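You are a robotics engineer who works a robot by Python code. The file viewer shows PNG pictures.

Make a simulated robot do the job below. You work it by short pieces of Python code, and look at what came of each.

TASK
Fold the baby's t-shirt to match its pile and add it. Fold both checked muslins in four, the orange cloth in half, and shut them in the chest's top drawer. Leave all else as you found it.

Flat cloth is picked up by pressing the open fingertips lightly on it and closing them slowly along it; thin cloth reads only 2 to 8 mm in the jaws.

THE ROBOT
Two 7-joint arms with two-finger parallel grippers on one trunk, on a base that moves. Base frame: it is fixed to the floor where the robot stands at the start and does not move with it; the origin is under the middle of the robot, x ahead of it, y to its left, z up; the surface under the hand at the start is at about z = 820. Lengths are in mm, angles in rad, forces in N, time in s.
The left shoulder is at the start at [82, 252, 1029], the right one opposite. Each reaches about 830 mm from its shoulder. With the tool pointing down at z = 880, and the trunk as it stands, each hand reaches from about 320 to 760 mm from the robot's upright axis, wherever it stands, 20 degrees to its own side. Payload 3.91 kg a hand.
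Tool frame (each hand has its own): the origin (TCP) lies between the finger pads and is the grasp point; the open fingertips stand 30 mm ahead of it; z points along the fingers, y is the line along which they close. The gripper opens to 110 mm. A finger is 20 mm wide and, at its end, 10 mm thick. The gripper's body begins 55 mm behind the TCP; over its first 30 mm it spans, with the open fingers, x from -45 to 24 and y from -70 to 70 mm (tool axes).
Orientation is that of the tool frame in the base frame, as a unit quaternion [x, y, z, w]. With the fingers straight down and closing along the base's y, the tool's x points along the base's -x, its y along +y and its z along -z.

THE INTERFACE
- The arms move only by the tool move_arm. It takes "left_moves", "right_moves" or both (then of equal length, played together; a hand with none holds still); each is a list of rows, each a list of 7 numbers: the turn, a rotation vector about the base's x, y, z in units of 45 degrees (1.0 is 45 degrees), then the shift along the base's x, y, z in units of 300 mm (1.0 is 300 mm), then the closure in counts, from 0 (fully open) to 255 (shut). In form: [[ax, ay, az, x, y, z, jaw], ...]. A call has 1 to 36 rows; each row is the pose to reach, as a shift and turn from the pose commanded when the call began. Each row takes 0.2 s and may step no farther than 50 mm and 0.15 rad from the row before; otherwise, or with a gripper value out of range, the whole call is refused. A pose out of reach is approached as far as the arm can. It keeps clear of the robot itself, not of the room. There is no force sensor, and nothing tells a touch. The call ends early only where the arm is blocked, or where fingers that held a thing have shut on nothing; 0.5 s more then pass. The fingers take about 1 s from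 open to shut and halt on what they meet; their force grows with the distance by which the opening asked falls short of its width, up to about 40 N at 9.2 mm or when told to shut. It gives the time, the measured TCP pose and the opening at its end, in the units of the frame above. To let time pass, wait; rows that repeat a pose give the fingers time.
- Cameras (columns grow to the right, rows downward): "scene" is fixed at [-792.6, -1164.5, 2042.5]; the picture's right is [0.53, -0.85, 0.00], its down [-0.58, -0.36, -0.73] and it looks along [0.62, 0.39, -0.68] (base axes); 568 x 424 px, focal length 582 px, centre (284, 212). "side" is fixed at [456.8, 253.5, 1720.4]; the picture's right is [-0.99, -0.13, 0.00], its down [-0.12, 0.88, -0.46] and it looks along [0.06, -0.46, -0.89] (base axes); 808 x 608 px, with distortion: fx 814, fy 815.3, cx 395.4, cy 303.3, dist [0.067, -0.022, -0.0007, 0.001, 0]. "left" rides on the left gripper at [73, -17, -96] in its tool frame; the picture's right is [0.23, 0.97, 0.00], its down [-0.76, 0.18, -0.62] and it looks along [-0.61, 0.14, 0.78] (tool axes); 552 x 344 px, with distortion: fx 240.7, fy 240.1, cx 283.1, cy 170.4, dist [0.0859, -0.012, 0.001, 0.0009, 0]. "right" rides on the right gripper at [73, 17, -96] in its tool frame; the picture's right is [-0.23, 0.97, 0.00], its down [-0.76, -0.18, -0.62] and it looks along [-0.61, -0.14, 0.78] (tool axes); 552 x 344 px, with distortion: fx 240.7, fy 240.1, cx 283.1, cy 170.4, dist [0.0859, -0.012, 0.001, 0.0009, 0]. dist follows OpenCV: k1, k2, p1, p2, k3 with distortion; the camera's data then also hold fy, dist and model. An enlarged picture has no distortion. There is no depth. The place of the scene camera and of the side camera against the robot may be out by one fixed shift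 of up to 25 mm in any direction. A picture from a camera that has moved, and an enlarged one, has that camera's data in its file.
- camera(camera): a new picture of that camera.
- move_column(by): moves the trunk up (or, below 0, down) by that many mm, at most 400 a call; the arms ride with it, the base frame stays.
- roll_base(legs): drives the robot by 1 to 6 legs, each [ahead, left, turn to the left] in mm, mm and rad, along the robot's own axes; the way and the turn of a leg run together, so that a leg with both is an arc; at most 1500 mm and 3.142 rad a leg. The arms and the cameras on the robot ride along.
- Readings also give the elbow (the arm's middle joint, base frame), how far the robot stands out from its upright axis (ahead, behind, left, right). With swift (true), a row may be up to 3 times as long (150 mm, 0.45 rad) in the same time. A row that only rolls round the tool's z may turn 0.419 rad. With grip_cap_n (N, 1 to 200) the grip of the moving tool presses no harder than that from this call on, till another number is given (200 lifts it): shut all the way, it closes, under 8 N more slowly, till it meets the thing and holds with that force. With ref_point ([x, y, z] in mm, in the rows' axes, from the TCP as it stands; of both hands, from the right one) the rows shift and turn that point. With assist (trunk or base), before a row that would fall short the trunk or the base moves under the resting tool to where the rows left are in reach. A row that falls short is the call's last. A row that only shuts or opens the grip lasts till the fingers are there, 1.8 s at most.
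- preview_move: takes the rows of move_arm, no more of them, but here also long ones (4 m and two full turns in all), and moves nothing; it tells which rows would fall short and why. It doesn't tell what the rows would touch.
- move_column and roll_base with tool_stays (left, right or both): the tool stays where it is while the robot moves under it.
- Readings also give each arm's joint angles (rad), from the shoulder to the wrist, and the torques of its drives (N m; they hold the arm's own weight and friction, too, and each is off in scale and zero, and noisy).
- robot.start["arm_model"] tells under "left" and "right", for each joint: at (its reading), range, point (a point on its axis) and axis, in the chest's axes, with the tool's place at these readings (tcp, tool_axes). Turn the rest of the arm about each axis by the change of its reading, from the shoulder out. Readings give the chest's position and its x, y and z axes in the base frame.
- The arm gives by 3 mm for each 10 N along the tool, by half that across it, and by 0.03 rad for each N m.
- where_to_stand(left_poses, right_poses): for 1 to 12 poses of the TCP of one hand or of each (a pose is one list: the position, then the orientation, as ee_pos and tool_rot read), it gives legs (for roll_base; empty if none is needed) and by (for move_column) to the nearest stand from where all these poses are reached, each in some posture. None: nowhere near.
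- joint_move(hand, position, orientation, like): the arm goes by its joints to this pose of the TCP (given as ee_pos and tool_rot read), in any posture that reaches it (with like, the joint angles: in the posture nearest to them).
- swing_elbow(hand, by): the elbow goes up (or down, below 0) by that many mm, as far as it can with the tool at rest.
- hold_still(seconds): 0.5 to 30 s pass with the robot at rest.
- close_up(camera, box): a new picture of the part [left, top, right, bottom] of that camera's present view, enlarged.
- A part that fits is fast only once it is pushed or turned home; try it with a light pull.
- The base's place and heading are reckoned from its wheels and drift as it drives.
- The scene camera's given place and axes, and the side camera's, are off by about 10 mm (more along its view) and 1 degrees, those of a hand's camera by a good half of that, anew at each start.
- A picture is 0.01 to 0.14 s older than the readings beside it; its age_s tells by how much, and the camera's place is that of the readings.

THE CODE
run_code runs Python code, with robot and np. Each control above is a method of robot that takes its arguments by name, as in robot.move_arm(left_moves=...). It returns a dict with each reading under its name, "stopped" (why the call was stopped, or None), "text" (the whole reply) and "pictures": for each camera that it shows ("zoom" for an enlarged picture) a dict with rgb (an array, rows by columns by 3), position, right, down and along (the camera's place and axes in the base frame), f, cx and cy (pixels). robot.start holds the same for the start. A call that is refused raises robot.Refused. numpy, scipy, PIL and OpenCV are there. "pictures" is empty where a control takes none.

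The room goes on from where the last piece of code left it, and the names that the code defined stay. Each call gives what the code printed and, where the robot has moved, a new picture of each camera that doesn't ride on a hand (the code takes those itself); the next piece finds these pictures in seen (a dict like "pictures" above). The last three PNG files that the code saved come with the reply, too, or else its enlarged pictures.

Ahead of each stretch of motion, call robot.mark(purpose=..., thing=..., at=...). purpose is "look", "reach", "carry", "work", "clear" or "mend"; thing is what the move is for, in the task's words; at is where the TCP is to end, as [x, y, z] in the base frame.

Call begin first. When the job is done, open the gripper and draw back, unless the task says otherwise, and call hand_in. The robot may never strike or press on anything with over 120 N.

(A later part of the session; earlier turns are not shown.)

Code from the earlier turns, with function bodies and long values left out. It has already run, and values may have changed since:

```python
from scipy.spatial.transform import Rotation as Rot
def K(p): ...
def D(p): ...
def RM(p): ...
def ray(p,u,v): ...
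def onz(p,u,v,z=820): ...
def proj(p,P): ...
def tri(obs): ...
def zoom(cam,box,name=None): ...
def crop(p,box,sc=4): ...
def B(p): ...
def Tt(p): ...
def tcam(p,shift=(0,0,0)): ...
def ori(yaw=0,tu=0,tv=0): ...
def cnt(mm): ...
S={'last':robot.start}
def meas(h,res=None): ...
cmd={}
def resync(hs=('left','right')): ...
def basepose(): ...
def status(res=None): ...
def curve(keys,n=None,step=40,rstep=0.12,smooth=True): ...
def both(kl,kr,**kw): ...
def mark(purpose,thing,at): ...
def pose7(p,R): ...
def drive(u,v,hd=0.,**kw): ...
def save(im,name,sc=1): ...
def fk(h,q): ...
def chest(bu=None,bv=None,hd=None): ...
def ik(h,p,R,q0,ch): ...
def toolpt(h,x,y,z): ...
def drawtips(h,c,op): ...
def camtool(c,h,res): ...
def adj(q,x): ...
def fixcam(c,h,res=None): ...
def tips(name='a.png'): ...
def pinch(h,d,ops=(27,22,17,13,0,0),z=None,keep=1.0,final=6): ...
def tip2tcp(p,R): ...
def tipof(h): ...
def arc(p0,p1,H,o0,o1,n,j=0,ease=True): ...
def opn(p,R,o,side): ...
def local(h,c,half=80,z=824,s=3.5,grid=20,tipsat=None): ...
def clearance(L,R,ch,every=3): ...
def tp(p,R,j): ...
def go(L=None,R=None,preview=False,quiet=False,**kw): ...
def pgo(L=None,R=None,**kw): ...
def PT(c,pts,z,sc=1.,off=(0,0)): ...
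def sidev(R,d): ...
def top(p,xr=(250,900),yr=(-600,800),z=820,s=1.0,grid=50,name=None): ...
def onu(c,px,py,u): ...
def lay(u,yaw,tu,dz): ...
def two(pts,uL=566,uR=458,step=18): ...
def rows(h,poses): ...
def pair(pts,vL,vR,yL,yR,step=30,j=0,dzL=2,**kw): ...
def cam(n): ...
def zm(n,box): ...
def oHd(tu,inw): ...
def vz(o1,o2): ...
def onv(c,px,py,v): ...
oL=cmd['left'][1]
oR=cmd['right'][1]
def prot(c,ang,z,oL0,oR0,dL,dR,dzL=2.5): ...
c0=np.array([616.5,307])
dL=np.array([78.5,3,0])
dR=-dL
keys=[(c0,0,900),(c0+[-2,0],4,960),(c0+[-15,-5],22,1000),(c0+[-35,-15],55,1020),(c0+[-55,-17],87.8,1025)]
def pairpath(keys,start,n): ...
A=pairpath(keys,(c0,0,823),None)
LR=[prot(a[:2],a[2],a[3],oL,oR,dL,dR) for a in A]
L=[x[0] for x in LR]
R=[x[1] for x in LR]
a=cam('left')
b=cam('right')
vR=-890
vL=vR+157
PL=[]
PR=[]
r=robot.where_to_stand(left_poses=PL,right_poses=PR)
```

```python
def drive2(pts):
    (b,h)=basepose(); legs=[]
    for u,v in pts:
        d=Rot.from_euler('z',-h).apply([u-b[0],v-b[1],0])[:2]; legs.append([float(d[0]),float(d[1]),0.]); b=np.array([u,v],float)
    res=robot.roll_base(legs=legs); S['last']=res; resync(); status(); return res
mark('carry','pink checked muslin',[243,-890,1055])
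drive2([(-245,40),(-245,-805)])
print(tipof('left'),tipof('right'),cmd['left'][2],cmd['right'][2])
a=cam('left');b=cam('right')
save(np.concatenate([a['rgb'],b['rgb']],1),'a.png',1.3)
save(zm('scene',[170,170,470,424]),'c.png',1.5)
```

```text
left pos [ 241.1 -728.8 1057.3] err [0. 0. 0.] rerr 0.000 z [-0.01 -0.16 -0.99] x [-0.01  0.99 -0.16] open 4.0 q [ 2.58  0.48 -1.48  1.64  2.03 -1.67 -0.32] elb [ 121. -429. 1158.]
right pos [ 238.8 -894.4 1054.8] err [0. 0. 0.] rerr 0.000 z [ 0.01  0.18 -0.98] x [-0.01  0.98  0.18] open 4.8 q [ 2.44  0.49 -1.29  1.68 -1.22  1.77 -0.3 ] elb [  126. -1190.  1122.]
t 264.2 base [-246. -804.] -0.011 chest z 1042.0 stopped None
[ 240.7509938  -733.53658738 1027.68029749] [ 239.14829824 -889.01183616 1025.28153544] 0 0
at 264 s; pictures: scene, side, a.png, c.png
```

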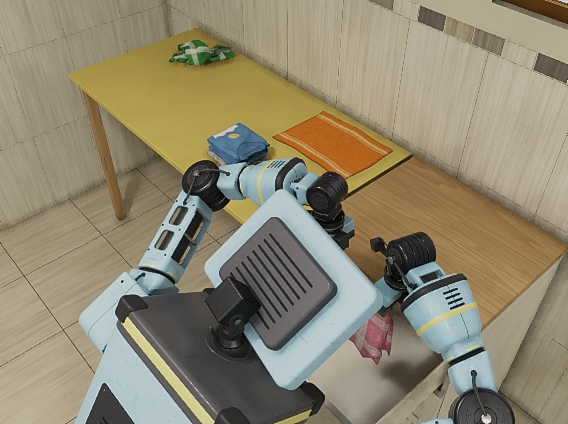

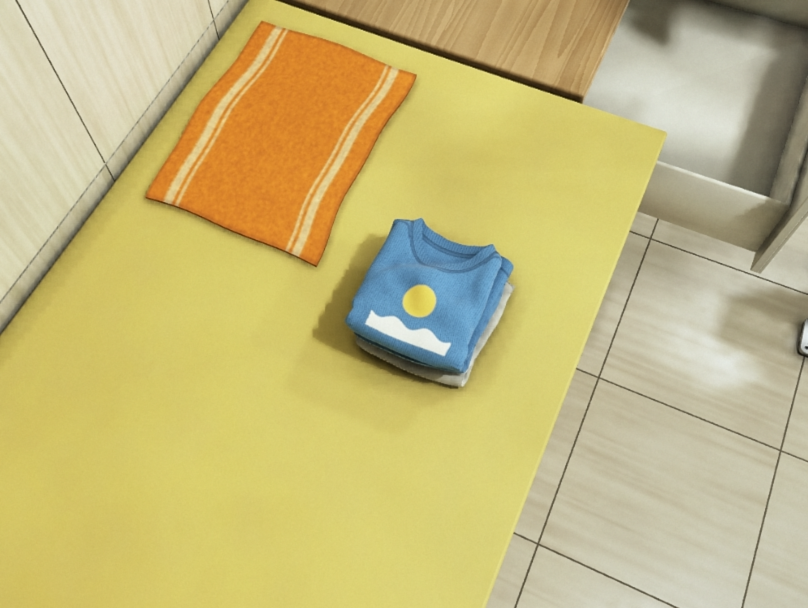

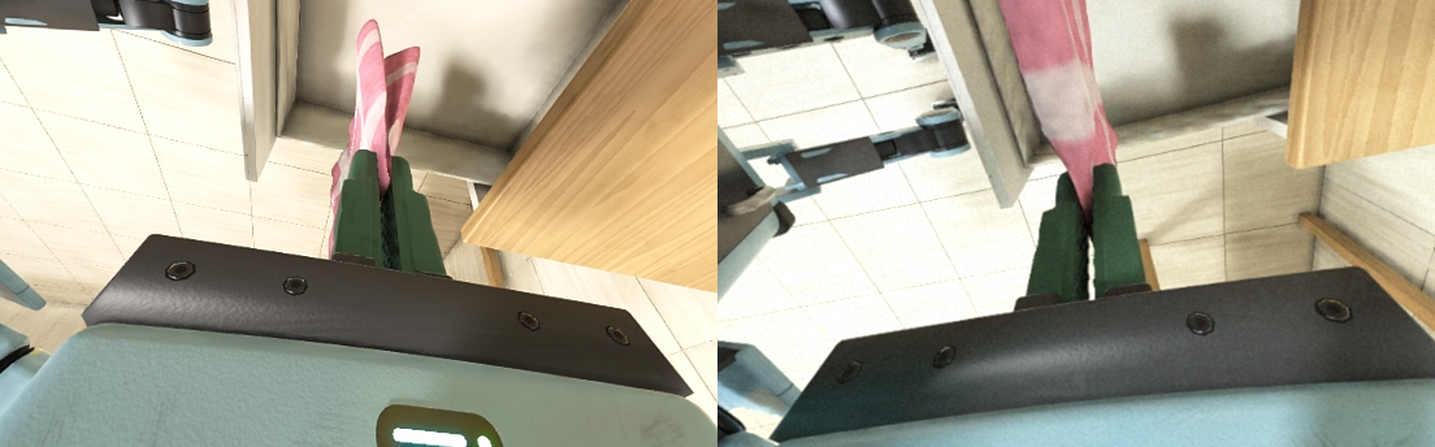

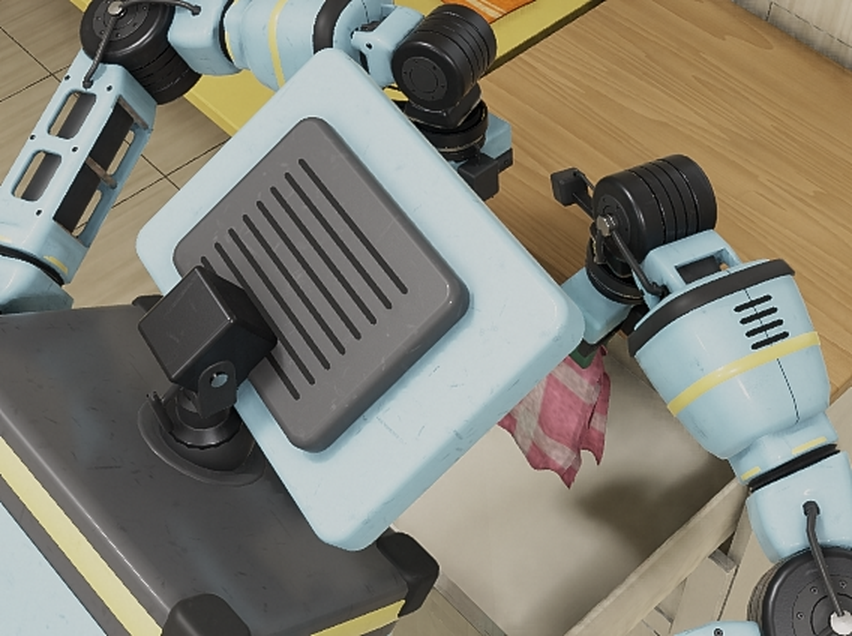

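```python
a=zm('left',[150,0,450,220]); b=zm('right',[150,0,500,220])
save(a,'a.png',1.6); save(b,'b.png',1.6); print(a['rgb'].shape,b['rgb'].shape)
```

```text
(347, 552, 3) (347, 552, 3)
at 264 s; pictures: a.png, b.png
```

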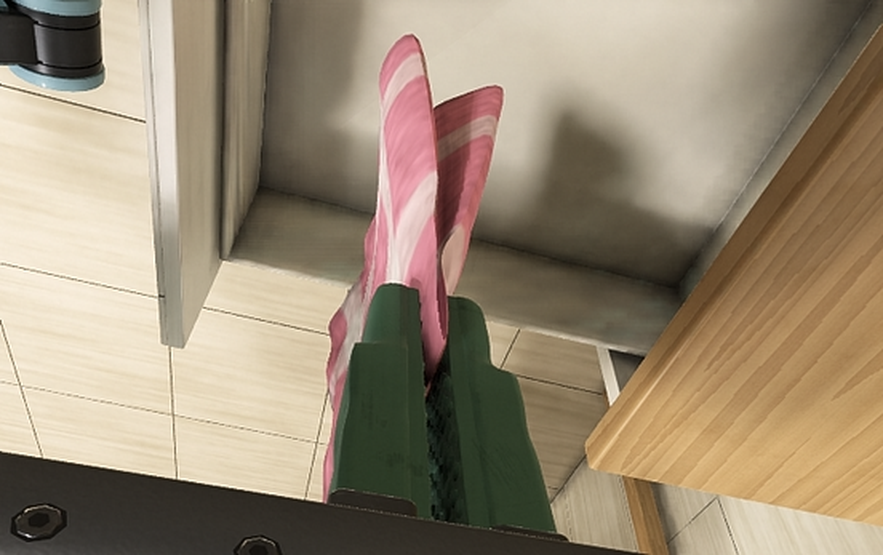

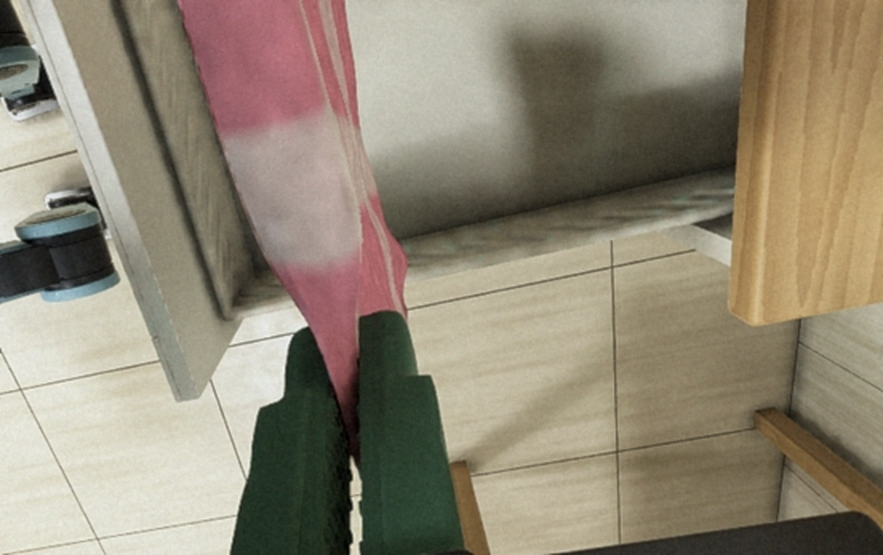

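```python
s=1.6
def T2(pa,pb): 
    X,e=tri([(a,pa[0]/s,pa[1]/s),(b,pb[0]/s,pb[1]/s)]); return X.round(),np.round(e,1)
print('panel top inner corner',T2((182,347),(199,398)))
print('panel top outer corner',T2((162,345),(178,400)))
print('chest top corner',T2((600,470),(750,326)))
print('wall top at panel',T2((221,260),(240,321)))
print('floor corner left img',onz(a,259/s,187/s,575),onz(a,680/s,287/s,575),'right',onz(b,405/s,243/s,575),onz(b,730/s,168/s,575))
for z in(560,575,590): print(z,onz(a,259/s,187/s,z).round(),onz(a,680/s,287/s,z).round(),'right',onz(b,405/s,243/s,z).round(),onz(b,730/s,168/s,z).round())
for z in(690,705,720): print(z,onz(a,231/s,256/s,z).round(),onz(a,640/s,350/s,z).round(),'right',onz(b,420/s,272/s,z).round(),onz(b,730/s,207/s,z).round())
print('cloth corners', [onv(a,p[0]/s,p[1]/s,-715).round() for p in[(410,35),(500,87)]])
c=cam('side'); print(onz(c,752,270,795), onz(c,583,96,823), onz(c,785,205,705),onz(c,660,163,705))
```

```text
panel top inner corner (array([ 109., -992.,  783.]), array([4.3, 4.3]))
panel top outer corner (array([  96., -988.,  788.]), array([3.8, 3.8]))
chest top corner (array([ 451., -999.,  818.]), array([9., 9.]))
wall top at panel (array([ 119., -978.,  677.]), array([0.3, 0.3]))
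floor corner left img [ 130.27849546 -958.42246515  575.        ] [ 578.13464852 -957.84278898  575.        ] right [ 262.51186226 -967.80695664  575.        ] [ 546.04489753 -965.16766228  575.        ]
560 [ 128. -967.  560.] [ 588. -966.  560.] right [ 263. -971.  560.] [ 554. -968.  560.]
575 [ 130. -958.  575.] [ 578. -958.  575.] right [ 263. -968.  575.] [ 546. -965.  575.]
590 [ 133. -950.  590.] [ 569. -950.  590.] right [ 262. -964.  590.] [ 539. -962.  590.]
690 [ 129. -962.  690.] [ 509. -966.  690.] right [ 268. -966.  690.] [ 490. -967.  690.]
705 [ 132. -952.  705.] [ 499. -955.  705.] right [ 267. -961.  705.] [ 483. -962.  705.]
720 [ 135. -941.  720.] [ 490. -945.  720.] right [ 267. -957.  720.] [ 475. -958.  720.]
cloth corners [array([ 230., -715.,  877.]), array([ 264., -715.,  907.])]
[ 158.98345314 -269.87522113  795.        ] [ 445.45307449 -434.46713082  823.        ] [ 120.82293032 -463.0296334   705.        ] [ 307.82718803 -464.95107669  705.        ]
at 264 s; pictures: none, as the robot has not moved
```

```python
def dpath(pts,vR,sep=155.5,lean=-4,yaw=-88.5,step=28,dzL=2,j=0):
    kl=[cmd['left']]+[tp([u+1,vR+sep,z+dzL],ori(yaw,tu,-9+lean),j) for u,z,tu in pts]
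    kr=[cmd['right']]+[tp([u,vR,z],ori(yaw,tu,10+lean),j) for u,z,tu in pts]
    return both(kl,kr,step=step)
L,R=dpath([(215,880,0),(205,745,3),(290,650,15),(400,590,26),(480,572,30)],-888)
go(L,R,preview=True)
```

```text
every row is in reach
at 264 s; pictures: scene, side
```

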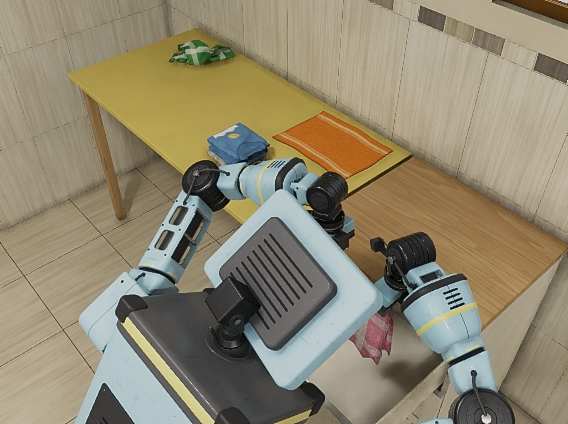

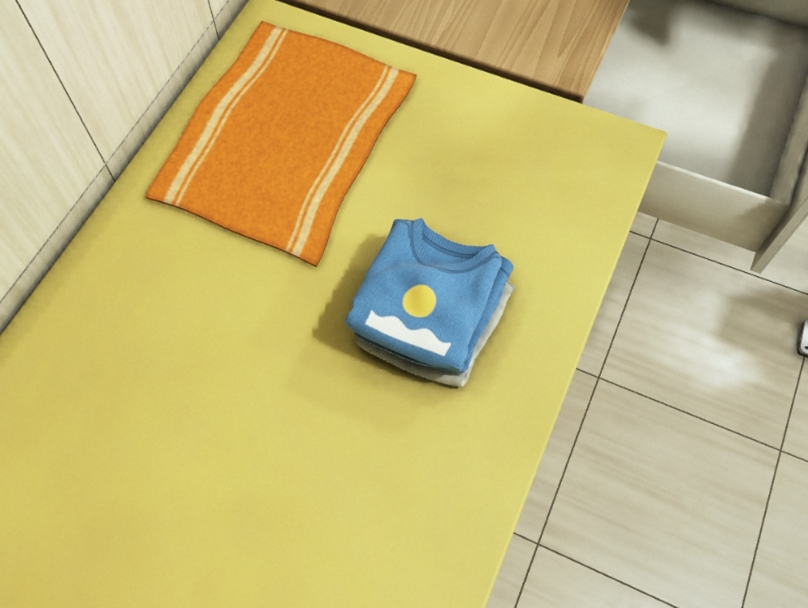

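```python
def armpts(h,rowsq,every=3):
    q=np.array(S['last'][h+'_joint angles']); ch=chest(); c,C=ch
    for i,(p,Rr,j) in enumerate(rowsq):
        q,e=ik(h,p,Rr,q,ch)
        if i%every==0 or i==len(rowsq)-1:
            _,_,pts=fk(h,q); W=[(c+C@x).round() for x in pts]
            print(h,i,'tip',(p+Rr.apply([0,0,30])).round(),'elb',W[3],'j5',W[4],'j6',W[5],'j7',W[6],'e',round(e,1))
armpts('left',L);armpts('right',R)
```

```text
left 0 tip [ 235. -733. 1001.] elb [ 122. -418. 1145.] j5 [ 176. -500. 1175.] j6 [ 237. -695. 1217.] j7 [ 237. -705. 1163.] e 0.0
left 3 tip [ 221. -732.  919.] elb [ 123. -395. 1104.] j5 [ 174. -484. 1119.] j6 [ 221. -686. 1134.] j7 [ 221. -698. 1080.] e 0.0
left 6 tip [ 211. -733.  835.] elb [ 125. -386. 1064.] j5 [ 172. -478. 1061.] j6 [ 207. -683. 1049.] j7 [ 208. -695.  996.] e 0.0
left 9 tip [ 206. -733.  753.] elb [ 128. -387. 1022.] j5 [ 169. -479. 1003.] j6 [ 195. -683.  967.] j7 [ 198. -695.  913.] e 0.0
left 12 tip [ 250. -733.  684.] elb [ 131. -399.  986.] j5 [ 176. -485.  953.] j6 [ 210. -683.  895.] j7 [ 220. -695.  842.] e 0.0
left 15 tip [ 321. -733.  631.] elb [ 137. -424.  955.] j5 [ 192. -500.  912.] j6 [ 252. -684.  834.] j7 [ 269. -696.  784.] e 0.0
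left 18 tip [ 398. -733.  593.] elb [ 143. -463.  928.] j5 [ 211. -522.  879.] j6 [ 304. -685.  786.] j7 [ 327. -697.  737.] e 0.0
left 21 tip [ 481. -732.  574.] elb [ 145. -532.  902.] j5 [ 231. -565.  855.] j6 [ 372. -685.  759.] j7 [ 399. -697.  713.] e 0.0
right 0 tip [ 234. -889.  998.] elb [  127. -1195.  1110.] j5 [  179. -1116.  1149.] j6 [ 232. -925. 1215.] j7 [ 232. -916. 1161.] e 0.0
right 3 tip [ 220. -888.  916.] elb [  131. -1204.  1072.] j5 [  179. -1116.  1096.] j6 [ 219. -915. 1134.] j7 [ 219. -908. 1080.] e 0.0
right 6 tip [ 210. -888.  832.] elb [  131. -1210.  1032.] j5 [  175. -1117.  1038.] j6 [ 206. -911. 1051.] j7 [ 207. -905.  996.] e 0.0
right 9 tip [ 205. -888.  750.] elb [  127. -1211.   990.] j5 [  168. -1118.   980.] j6 [ 194. -911.  969.] j7 [ 197. -905.  914.] e 0.0
right 12 tip [ 249. -888.  682.] elb [  126. -1202.   957.] j5 [  171. -1113.   933.] j6 [ 209. -911.  897.] j7 [ 219. -905.  843.] e 0.0
right 15 tip [ 320. -888.  629.] elb [  129. -1178.   931.] j5 [  186. -1100.   895.] j6 [ 251. -910.  837.] j7 [ 268. -905.  785.] e 0.0
right 18 tip [ 398. -888.  591.] elb [  134. -1139.   909.] j5 [  204. -1077.   865.] j6 [ 302. -910.  788.] j7 [ 326. -905.  739.] e 0.0
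right 21 tip [ 480. -888.  572.] elb [  137. -1065.   892.] j5 [  224. -1031.   847.] j6 [ 370. -910.  761.] j7 [ 398. -904.  714.] e 0.0
at 264 s; pictures: none, as the robot has not moved
```

```python
a0=cam('left'); b0=cam('right')
mark('carry','pink checked muslin',[465,-888,598])
L,R=dpath([(212,880,0),(200,760,3)],-888,step=36)
go(L,R)
a=cam('left');b=cam('right')
save(a,'a.png',1.8); save(b,'b.png',1.8)
save(zm('scene',[300,280,470,424]),'c.png',1.5)
```

```text
left pos [ 199.  -726.2  792.2] err [-0.4 -0.5  1. ] rerr 0.007 z [ 0.05 -0.23 -0.97] x [-0.02  0.97 -0.23] open 4.0 q [ 2.17  0.62 -1.76  2.07  1.46 -1.17 -0.08] elb [ 126. -385. 1028.]
right pos [ 198.3 -891.1  790.2] err [-0.2  0.1  0.4] rerr 0.003 z [ 0.05  0.11 -0.99] x [-0.03  0.99  0.11] open 4.8 q [ 2.05  0.57 -1.61  2.04 -1.74  1.42 -0.13] elb [  127. -1214.   996.]
t 266.2 base [-246. -804.] -0.011 chest z 1042.6 stopped None
at 267 s; pictures: scene, side, a.png, b.png, c.png
```

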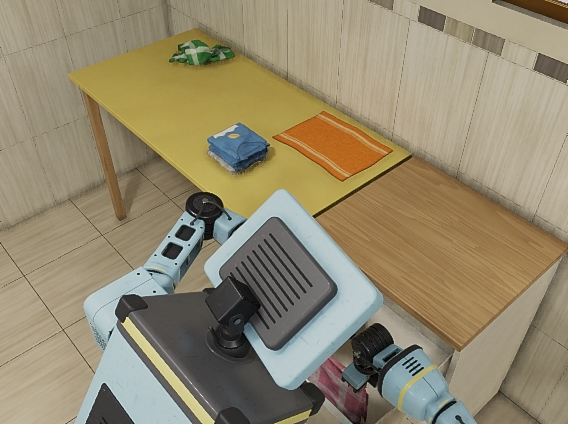

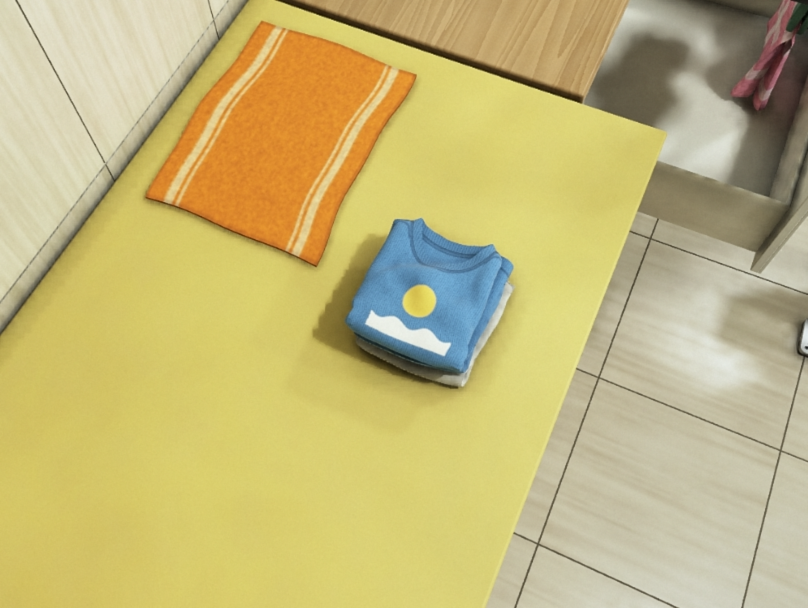

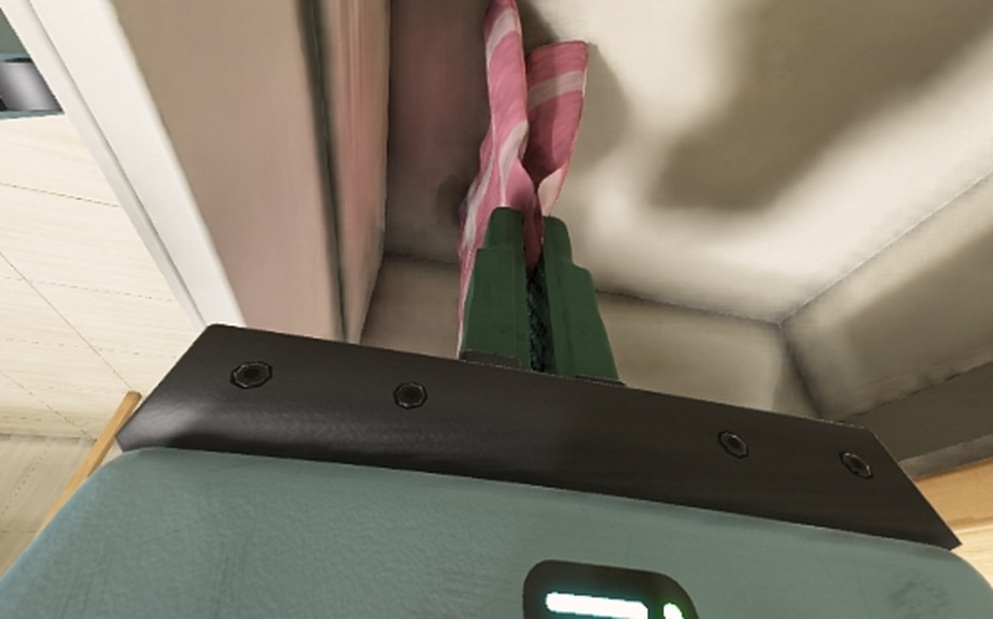

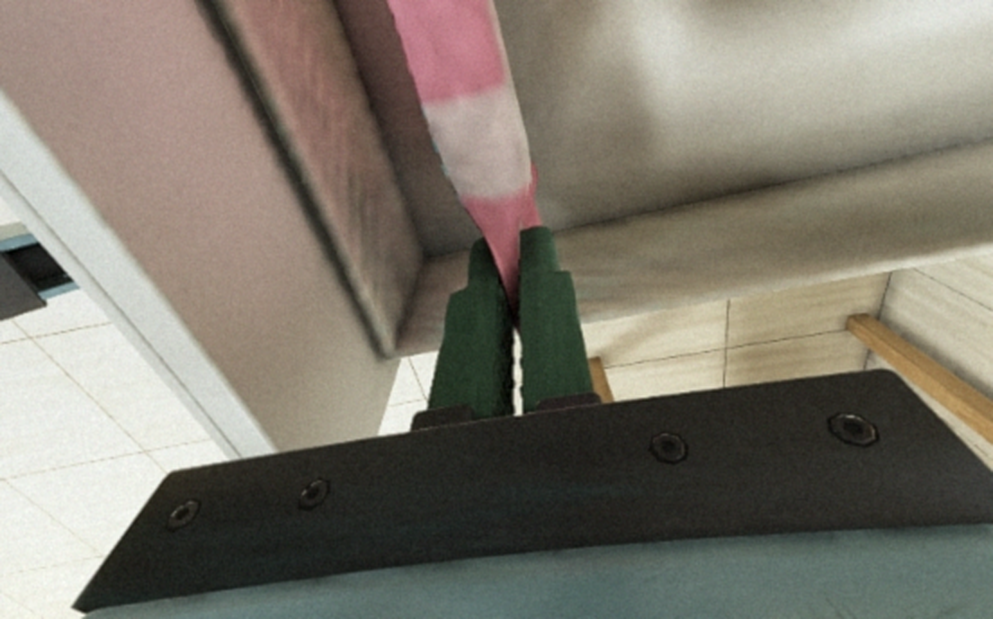

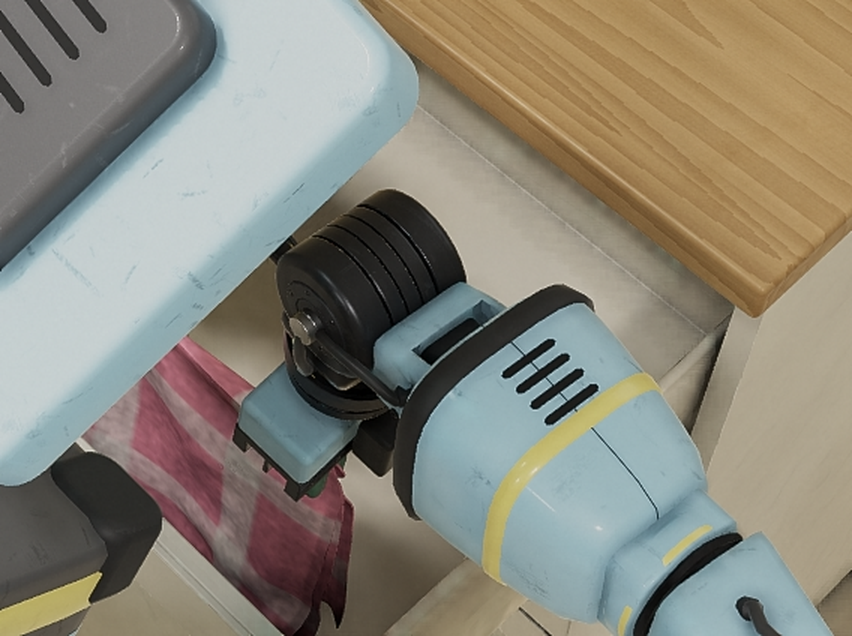

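```python
s=1.8
print('floor front corner',T2((384,255),(425,257)))
for z in(545,560,575,590): print(z,onz(a,384/s,255/s,z).round(),onz(a,779/s,323/s,z).round(),'right',onz(b,425/s,257/s,z).round(),onz(b,900/s,160/s,z).round())
c=cam('side')
print('far corner',tri([(a,587/s,42/s),(c,733,95)]))
print('near corner',tri([(a,503/s,-5/s),(c,757,108)]))
save(zm('side',[660,0,808,130]),'c.png')
a2=zm('left',[220,0,380,130]); save(a2,'a.png',1.5)
```

```text
floor front corner (array([ 125., -956.,  580.]), array([5.7, 5.7]))
545 [ 126. -991.  545.] [ 615. -992.  545.] right [ 110. -973.  545.] [ 488. -976.  545.]
560 [ 128. -975.  560.] [ 595. -975.  560.] right [ 114. -966.  560.] [ 475. -970.  560.]
575 [ 130. -959.  575.] [ 574. -959.  575.] right [ 118. -960.  575.] [ 463. -963.  575.]
590 [ 132. -942.  590.] [ 554. -942.  590.] right [ 122. -954.  590.] [ 451. -957.  590.]
far corner (array([ 231.84929855, -715.85639691,  630.79163025]), [1.1358354709627492, 1.1358354709628218])
near corner (array([ 187.26582211, -710.18333664,  623.74212866]), [0.7880066991233186, 0.7880066991231683])
at 267 s; pictures: c.png, a.png
```

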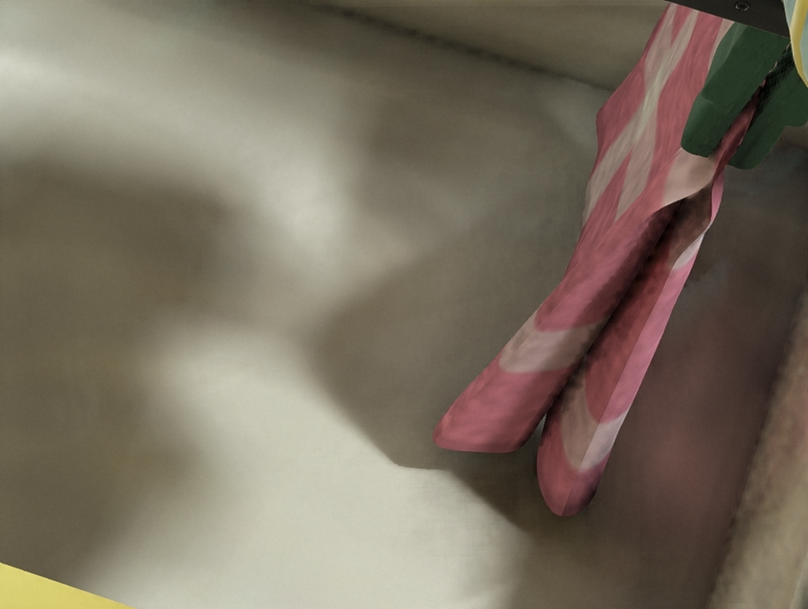

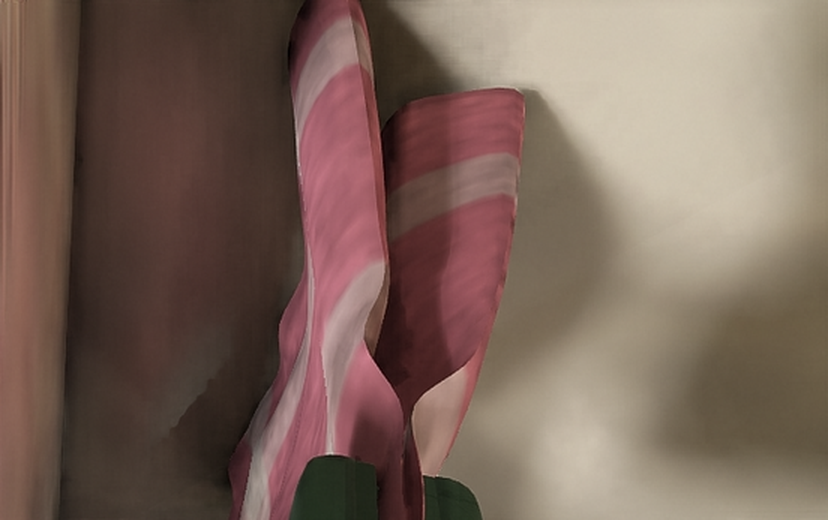

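```python
L,R=dpath([(172,738,-10),(200,712,-12),(265,672,-10),(322,618,-8),(340,584,-7)],-888,step=20)
if go(L,R,preview=True):
    armpts('right',R,4)
    mark('carry','pink checked muslin',R[-1][0]); go(L,R)
    a=cam('left');b=cam('right')
    save(np.concatenate([a['rgb'],b['rgb']],1),'a.png',1.4)
    save(zm('side',[610,0,808,150]),'b.png')
    save(zm('scene',[300,280,470,424]),'c.png',1.5)
```

```text
every row is in reach
right 0 tip [ 180. -888.  749.] elb [  127. -1212.   987.] j5 [  168. -1118.   978.] j6 [ 194. -911.  967.] j7 [ 190. -905.  913.] e 0.0
right 4 tip [ 216. -888.  702.] elb [  133. -1188.   961.] j5 [  192. -1107.   942.] j6 [ 260. -911.  916.] j7 [ 249. -905.  862.] e 0.0
right 8 tip [ 281. -888.  659.] elb [  141. -1155.   944.] j5 [  214. -1087.   917.] j6 [ 317. -911.  875.] j7 [ 308. -905.  821.] e 0.0
right 12 tip [ 332. -888.  602.] elb [  143. -1107.   917.] j5 [  227. -1059.   881.] j6 [ 360. -911.  819.] j7 [ 353. -905.  765.] e 0.0
right 13 tip [ 340. -888.  584.] elb [  142. -1093.   908.] j5 [  227. -1050.   869.] j6 [ 367. -911.  801.] j7 [ 360. -905.  747.] e 0.0
left pos [ 344.8 -725.9  616.1] err [ 0.2 -0.1  1.1] rerr 0.008 z [-0.12 -0.23 -0.97] x [-0.04  0.97 -0.23] open 4.2 q [ 1.84  0.25 -1.76  0.98  1.72 -1.11 -0.87] elb [ 148. -501.  920.]
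right pos [ 343.9 -890.1  614.8] err [0.3 1.  1.2] rerr 0.005 z [-0.12  0.1  -0.99] x [-0.02  0.99  0.11] open 4.8 q [ 1.79  0.19 -1.63  0.93 -1.63  1.27 -0.87] elb [  142. -1092.   906.]
t 270.0 base [-246. -804.] -0.011 chest z 1041.4 stopped None
at 270 s; pictures: scene, side, a.png, b.png, c.png
```

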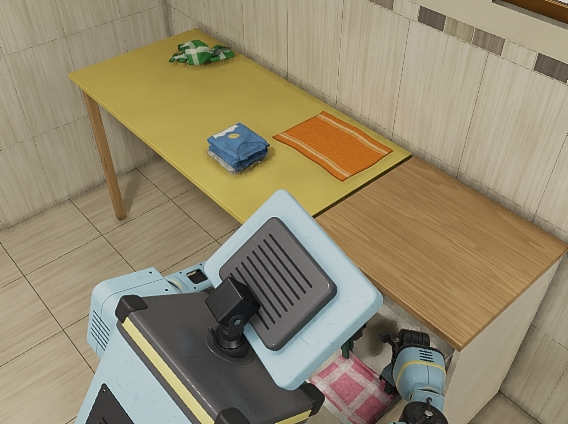

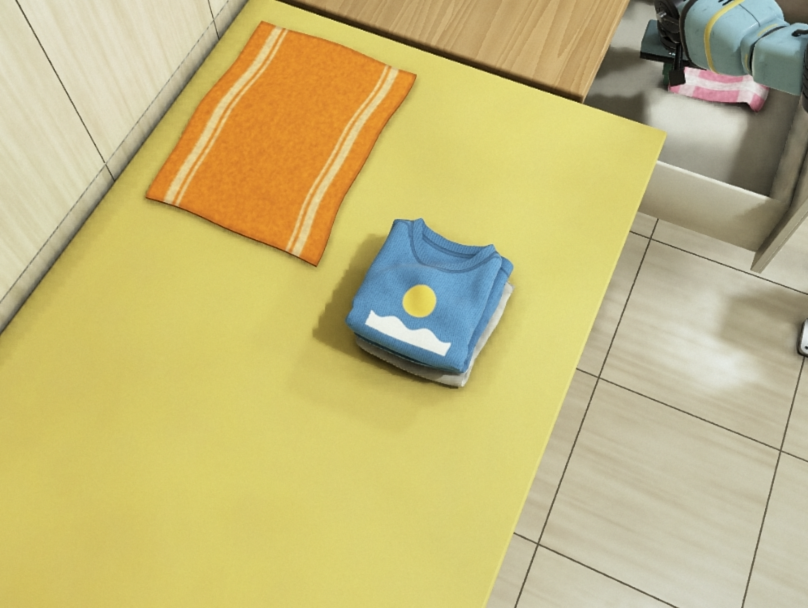

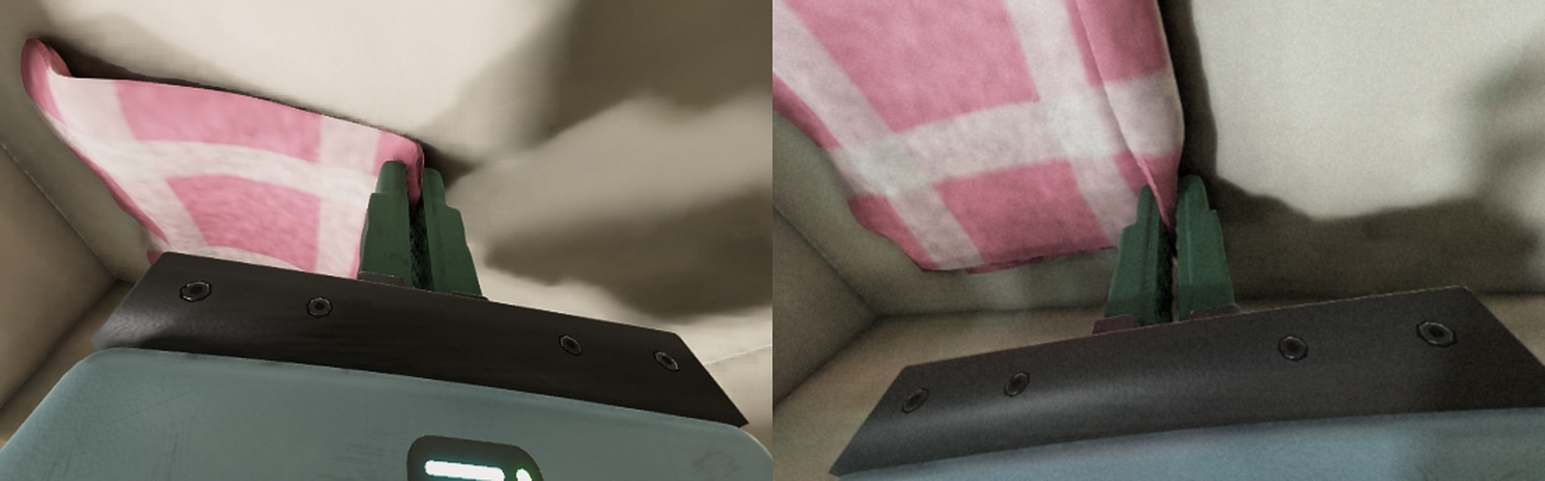

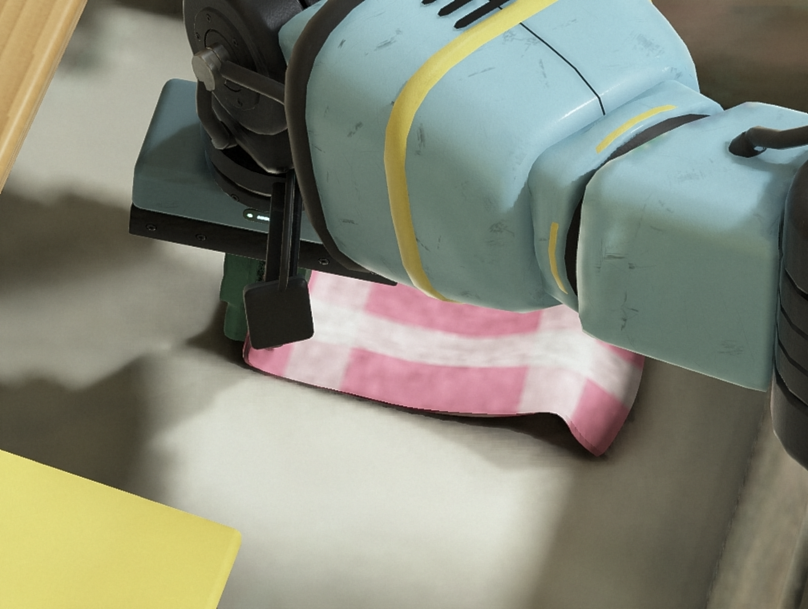

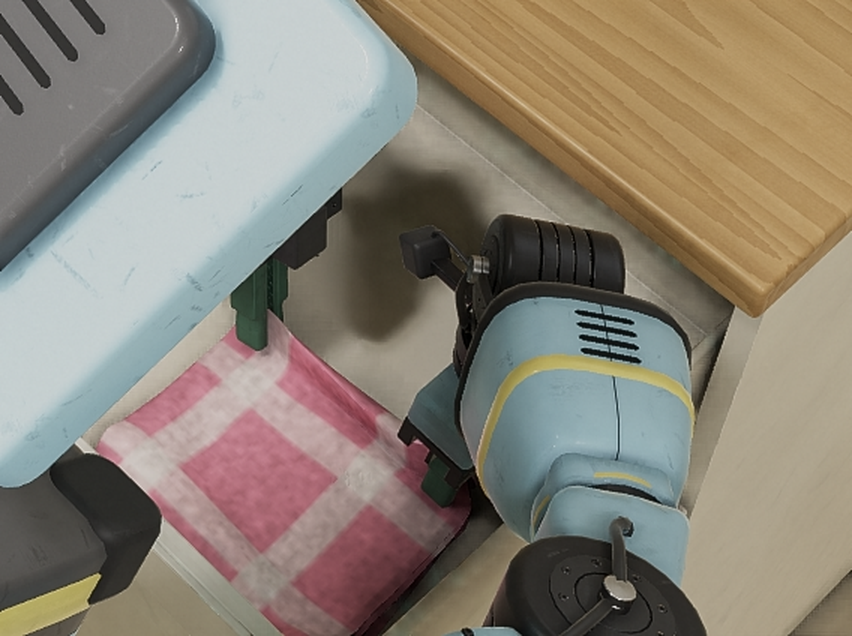

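```python
z1=zm('left',[0,0,160,130]); save(z1,'a.png',1.6)
z2=zm('side',[715,70,785,125]); save(z2,'b.png')
z3=zm('right',[0,0,260,220]); save(z3,'c.png',1.6)
```

```text
at 270 s; pictures: a.png, b.png, c.png
```

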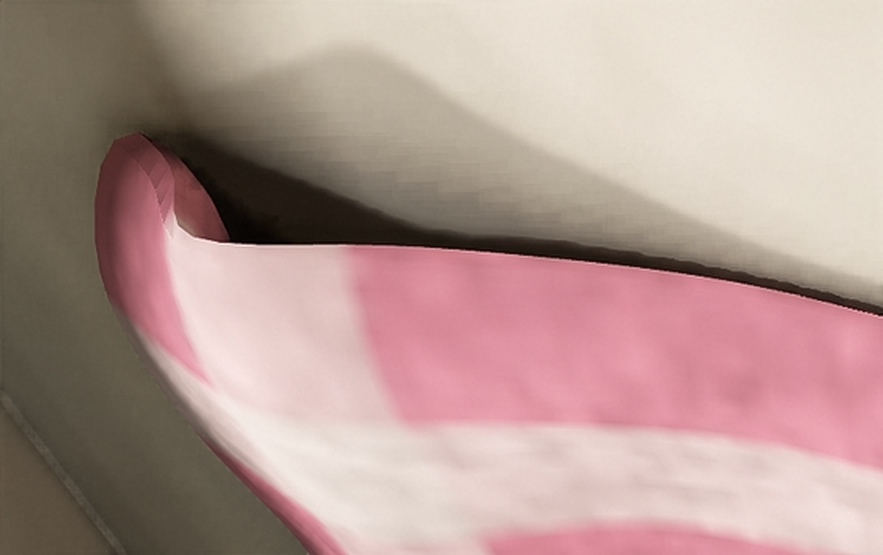

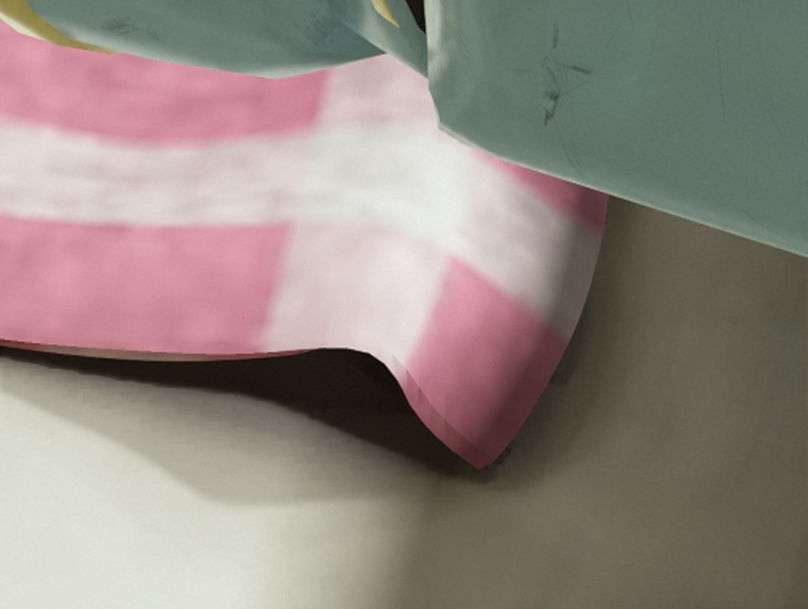

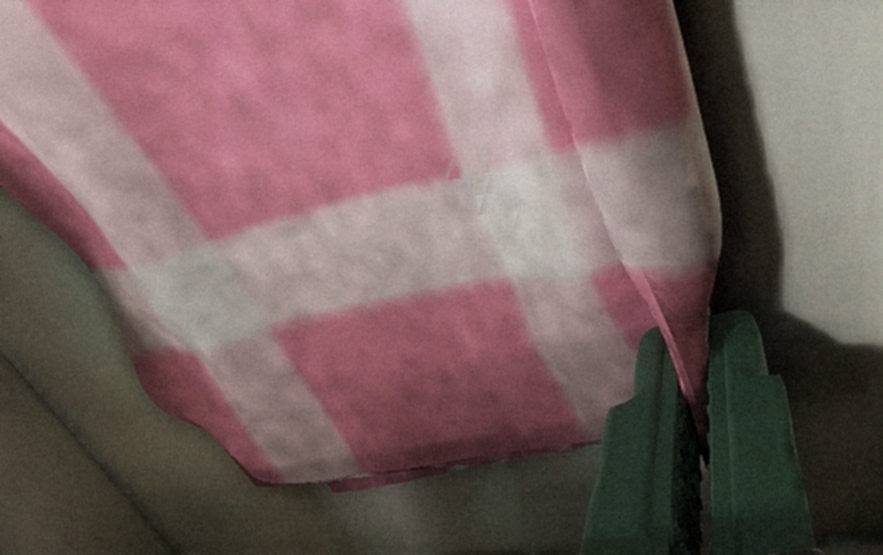

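```python
L,R=dpath([(400,590,10),(462,584,25)],-888,step=16)
if go(L,R,preview=True):
    mark('carry','pink checked muslin',R[-1][0]); go(L,R)
    a=cam('left');b=cam('right')
    save(np.concatenate([a['rgb'],b['rgb']],1),'a.png',1.4)
    save(zm('side',[590,0,788,150]),'b.png')
    save(zm('scene',[300,280,470,424]),'c.png',1.5)
```

```text
every row is in reach
left pos [ 450.3 -727.1  618.2] err [-0.1 -1.2  5.8] rerr 0.002 z [ 0.42 -0.22 -0.88] x [ 0.03  0.97 -0.23] open 4.0 q [ 1.85  0.2  -1.84  0.9   1.32 -0.66 -0.65] elb [ 152. -518.  920.]
right pos [ 448.9 -890.7  614. ] err [-0.4  0.4  3. ] rerr 0.003 z [ 0.42  0.1  -0.9 ] x [-0.04  1.    0.09] open 4.8 q [ 1.79  0.15 -1.71  0.85 -2.03  0.81 -0.68] elb [  142. -1080.   905.]
t 272.0 base [-246. -804.] -0.011 chest z 1041.7 stopped None
at 272 s; pictures: scene, side, a.png, b.png, c.png
```

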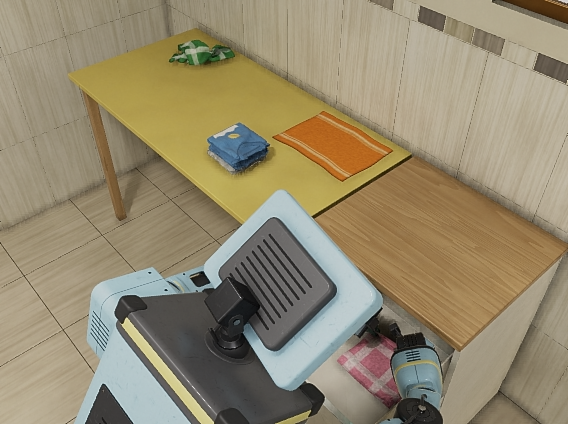

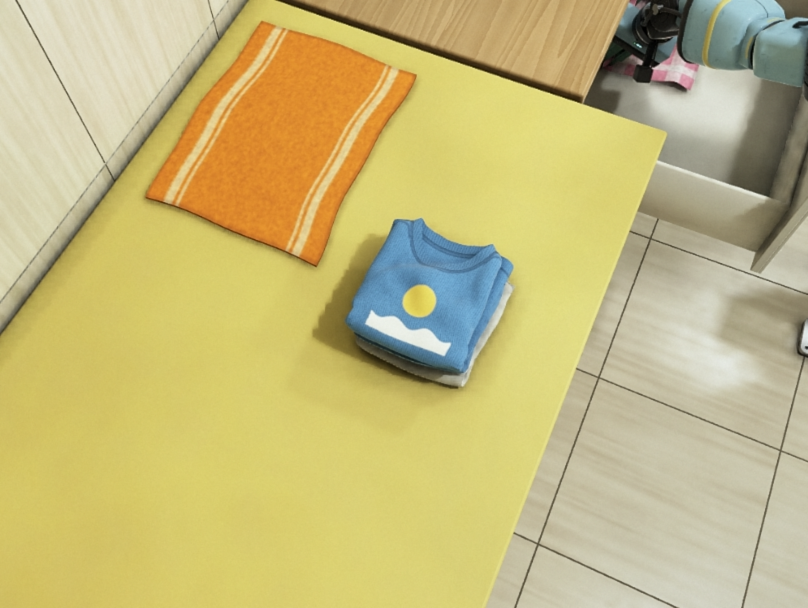

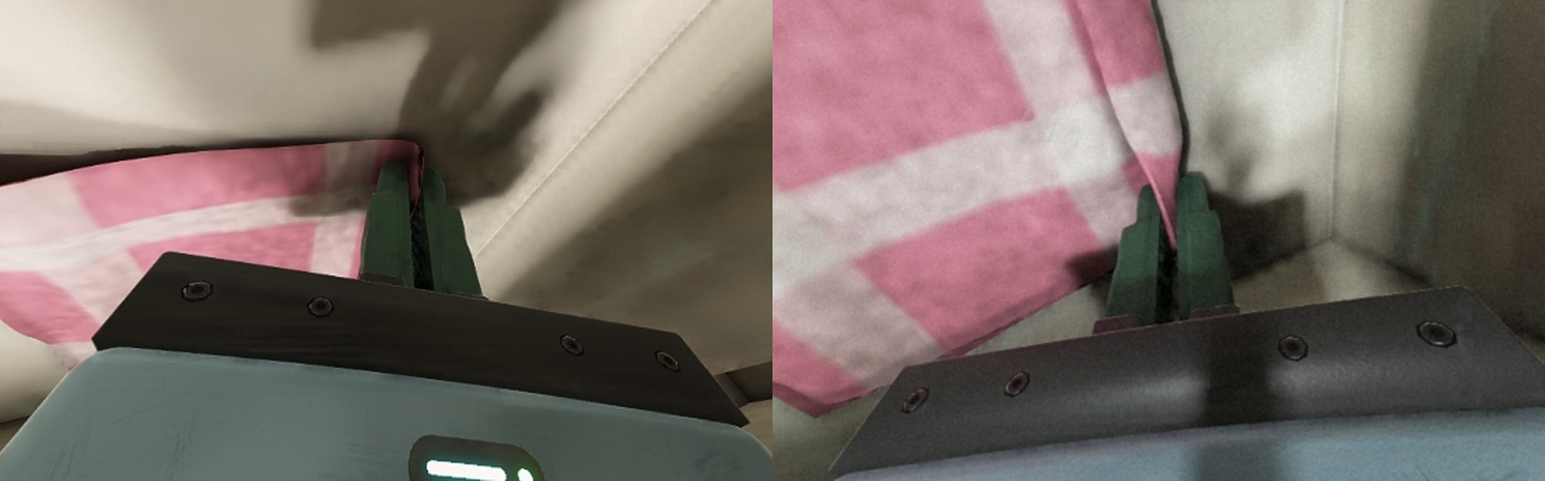

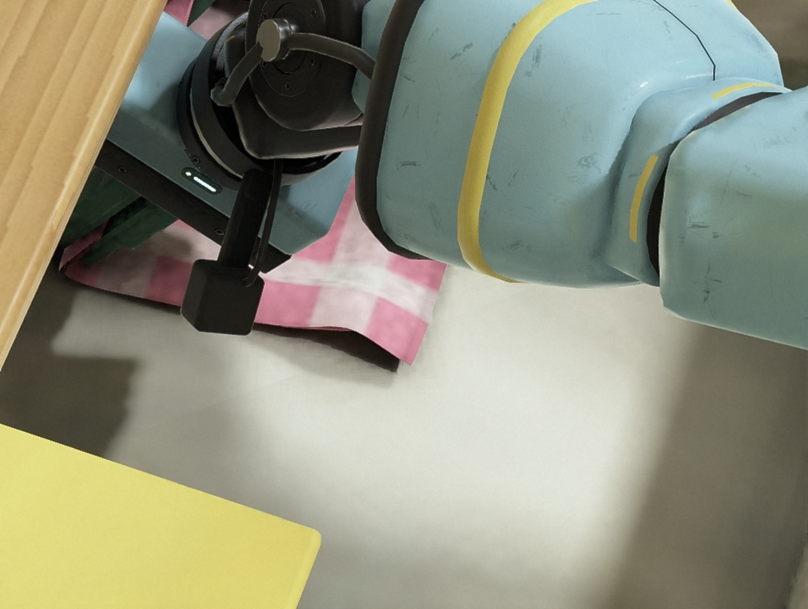

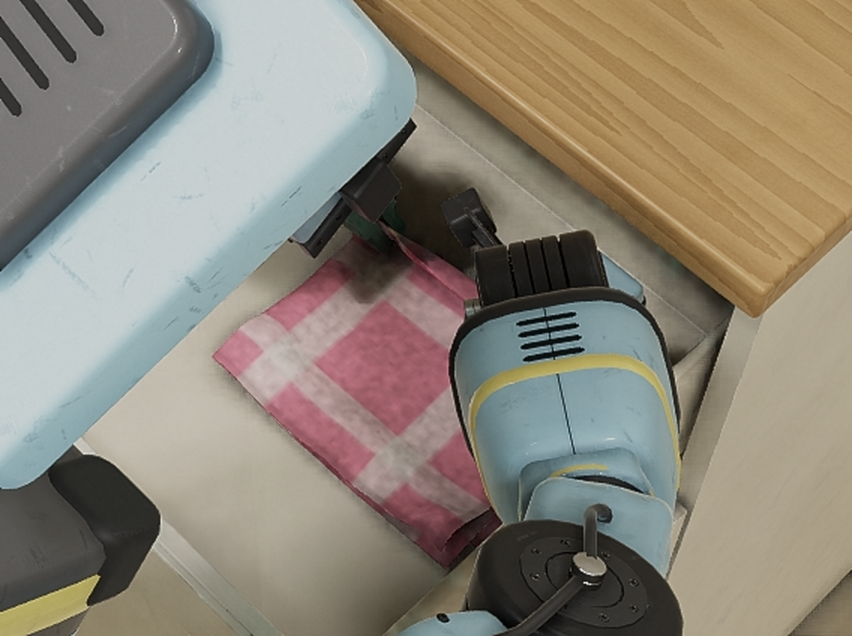

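```python
z1=zm('scene',[325,330,405,415]); save(z1,'a.png',1.8)
z2=zm('side',[650,55,710,100]); save(z2,'b.png')
z3=zm('left',[0,60,200,260]); save(z3,'c.png',1.6)
```

```text
at 272 s; pictures: a.png, b.png, c.png
```

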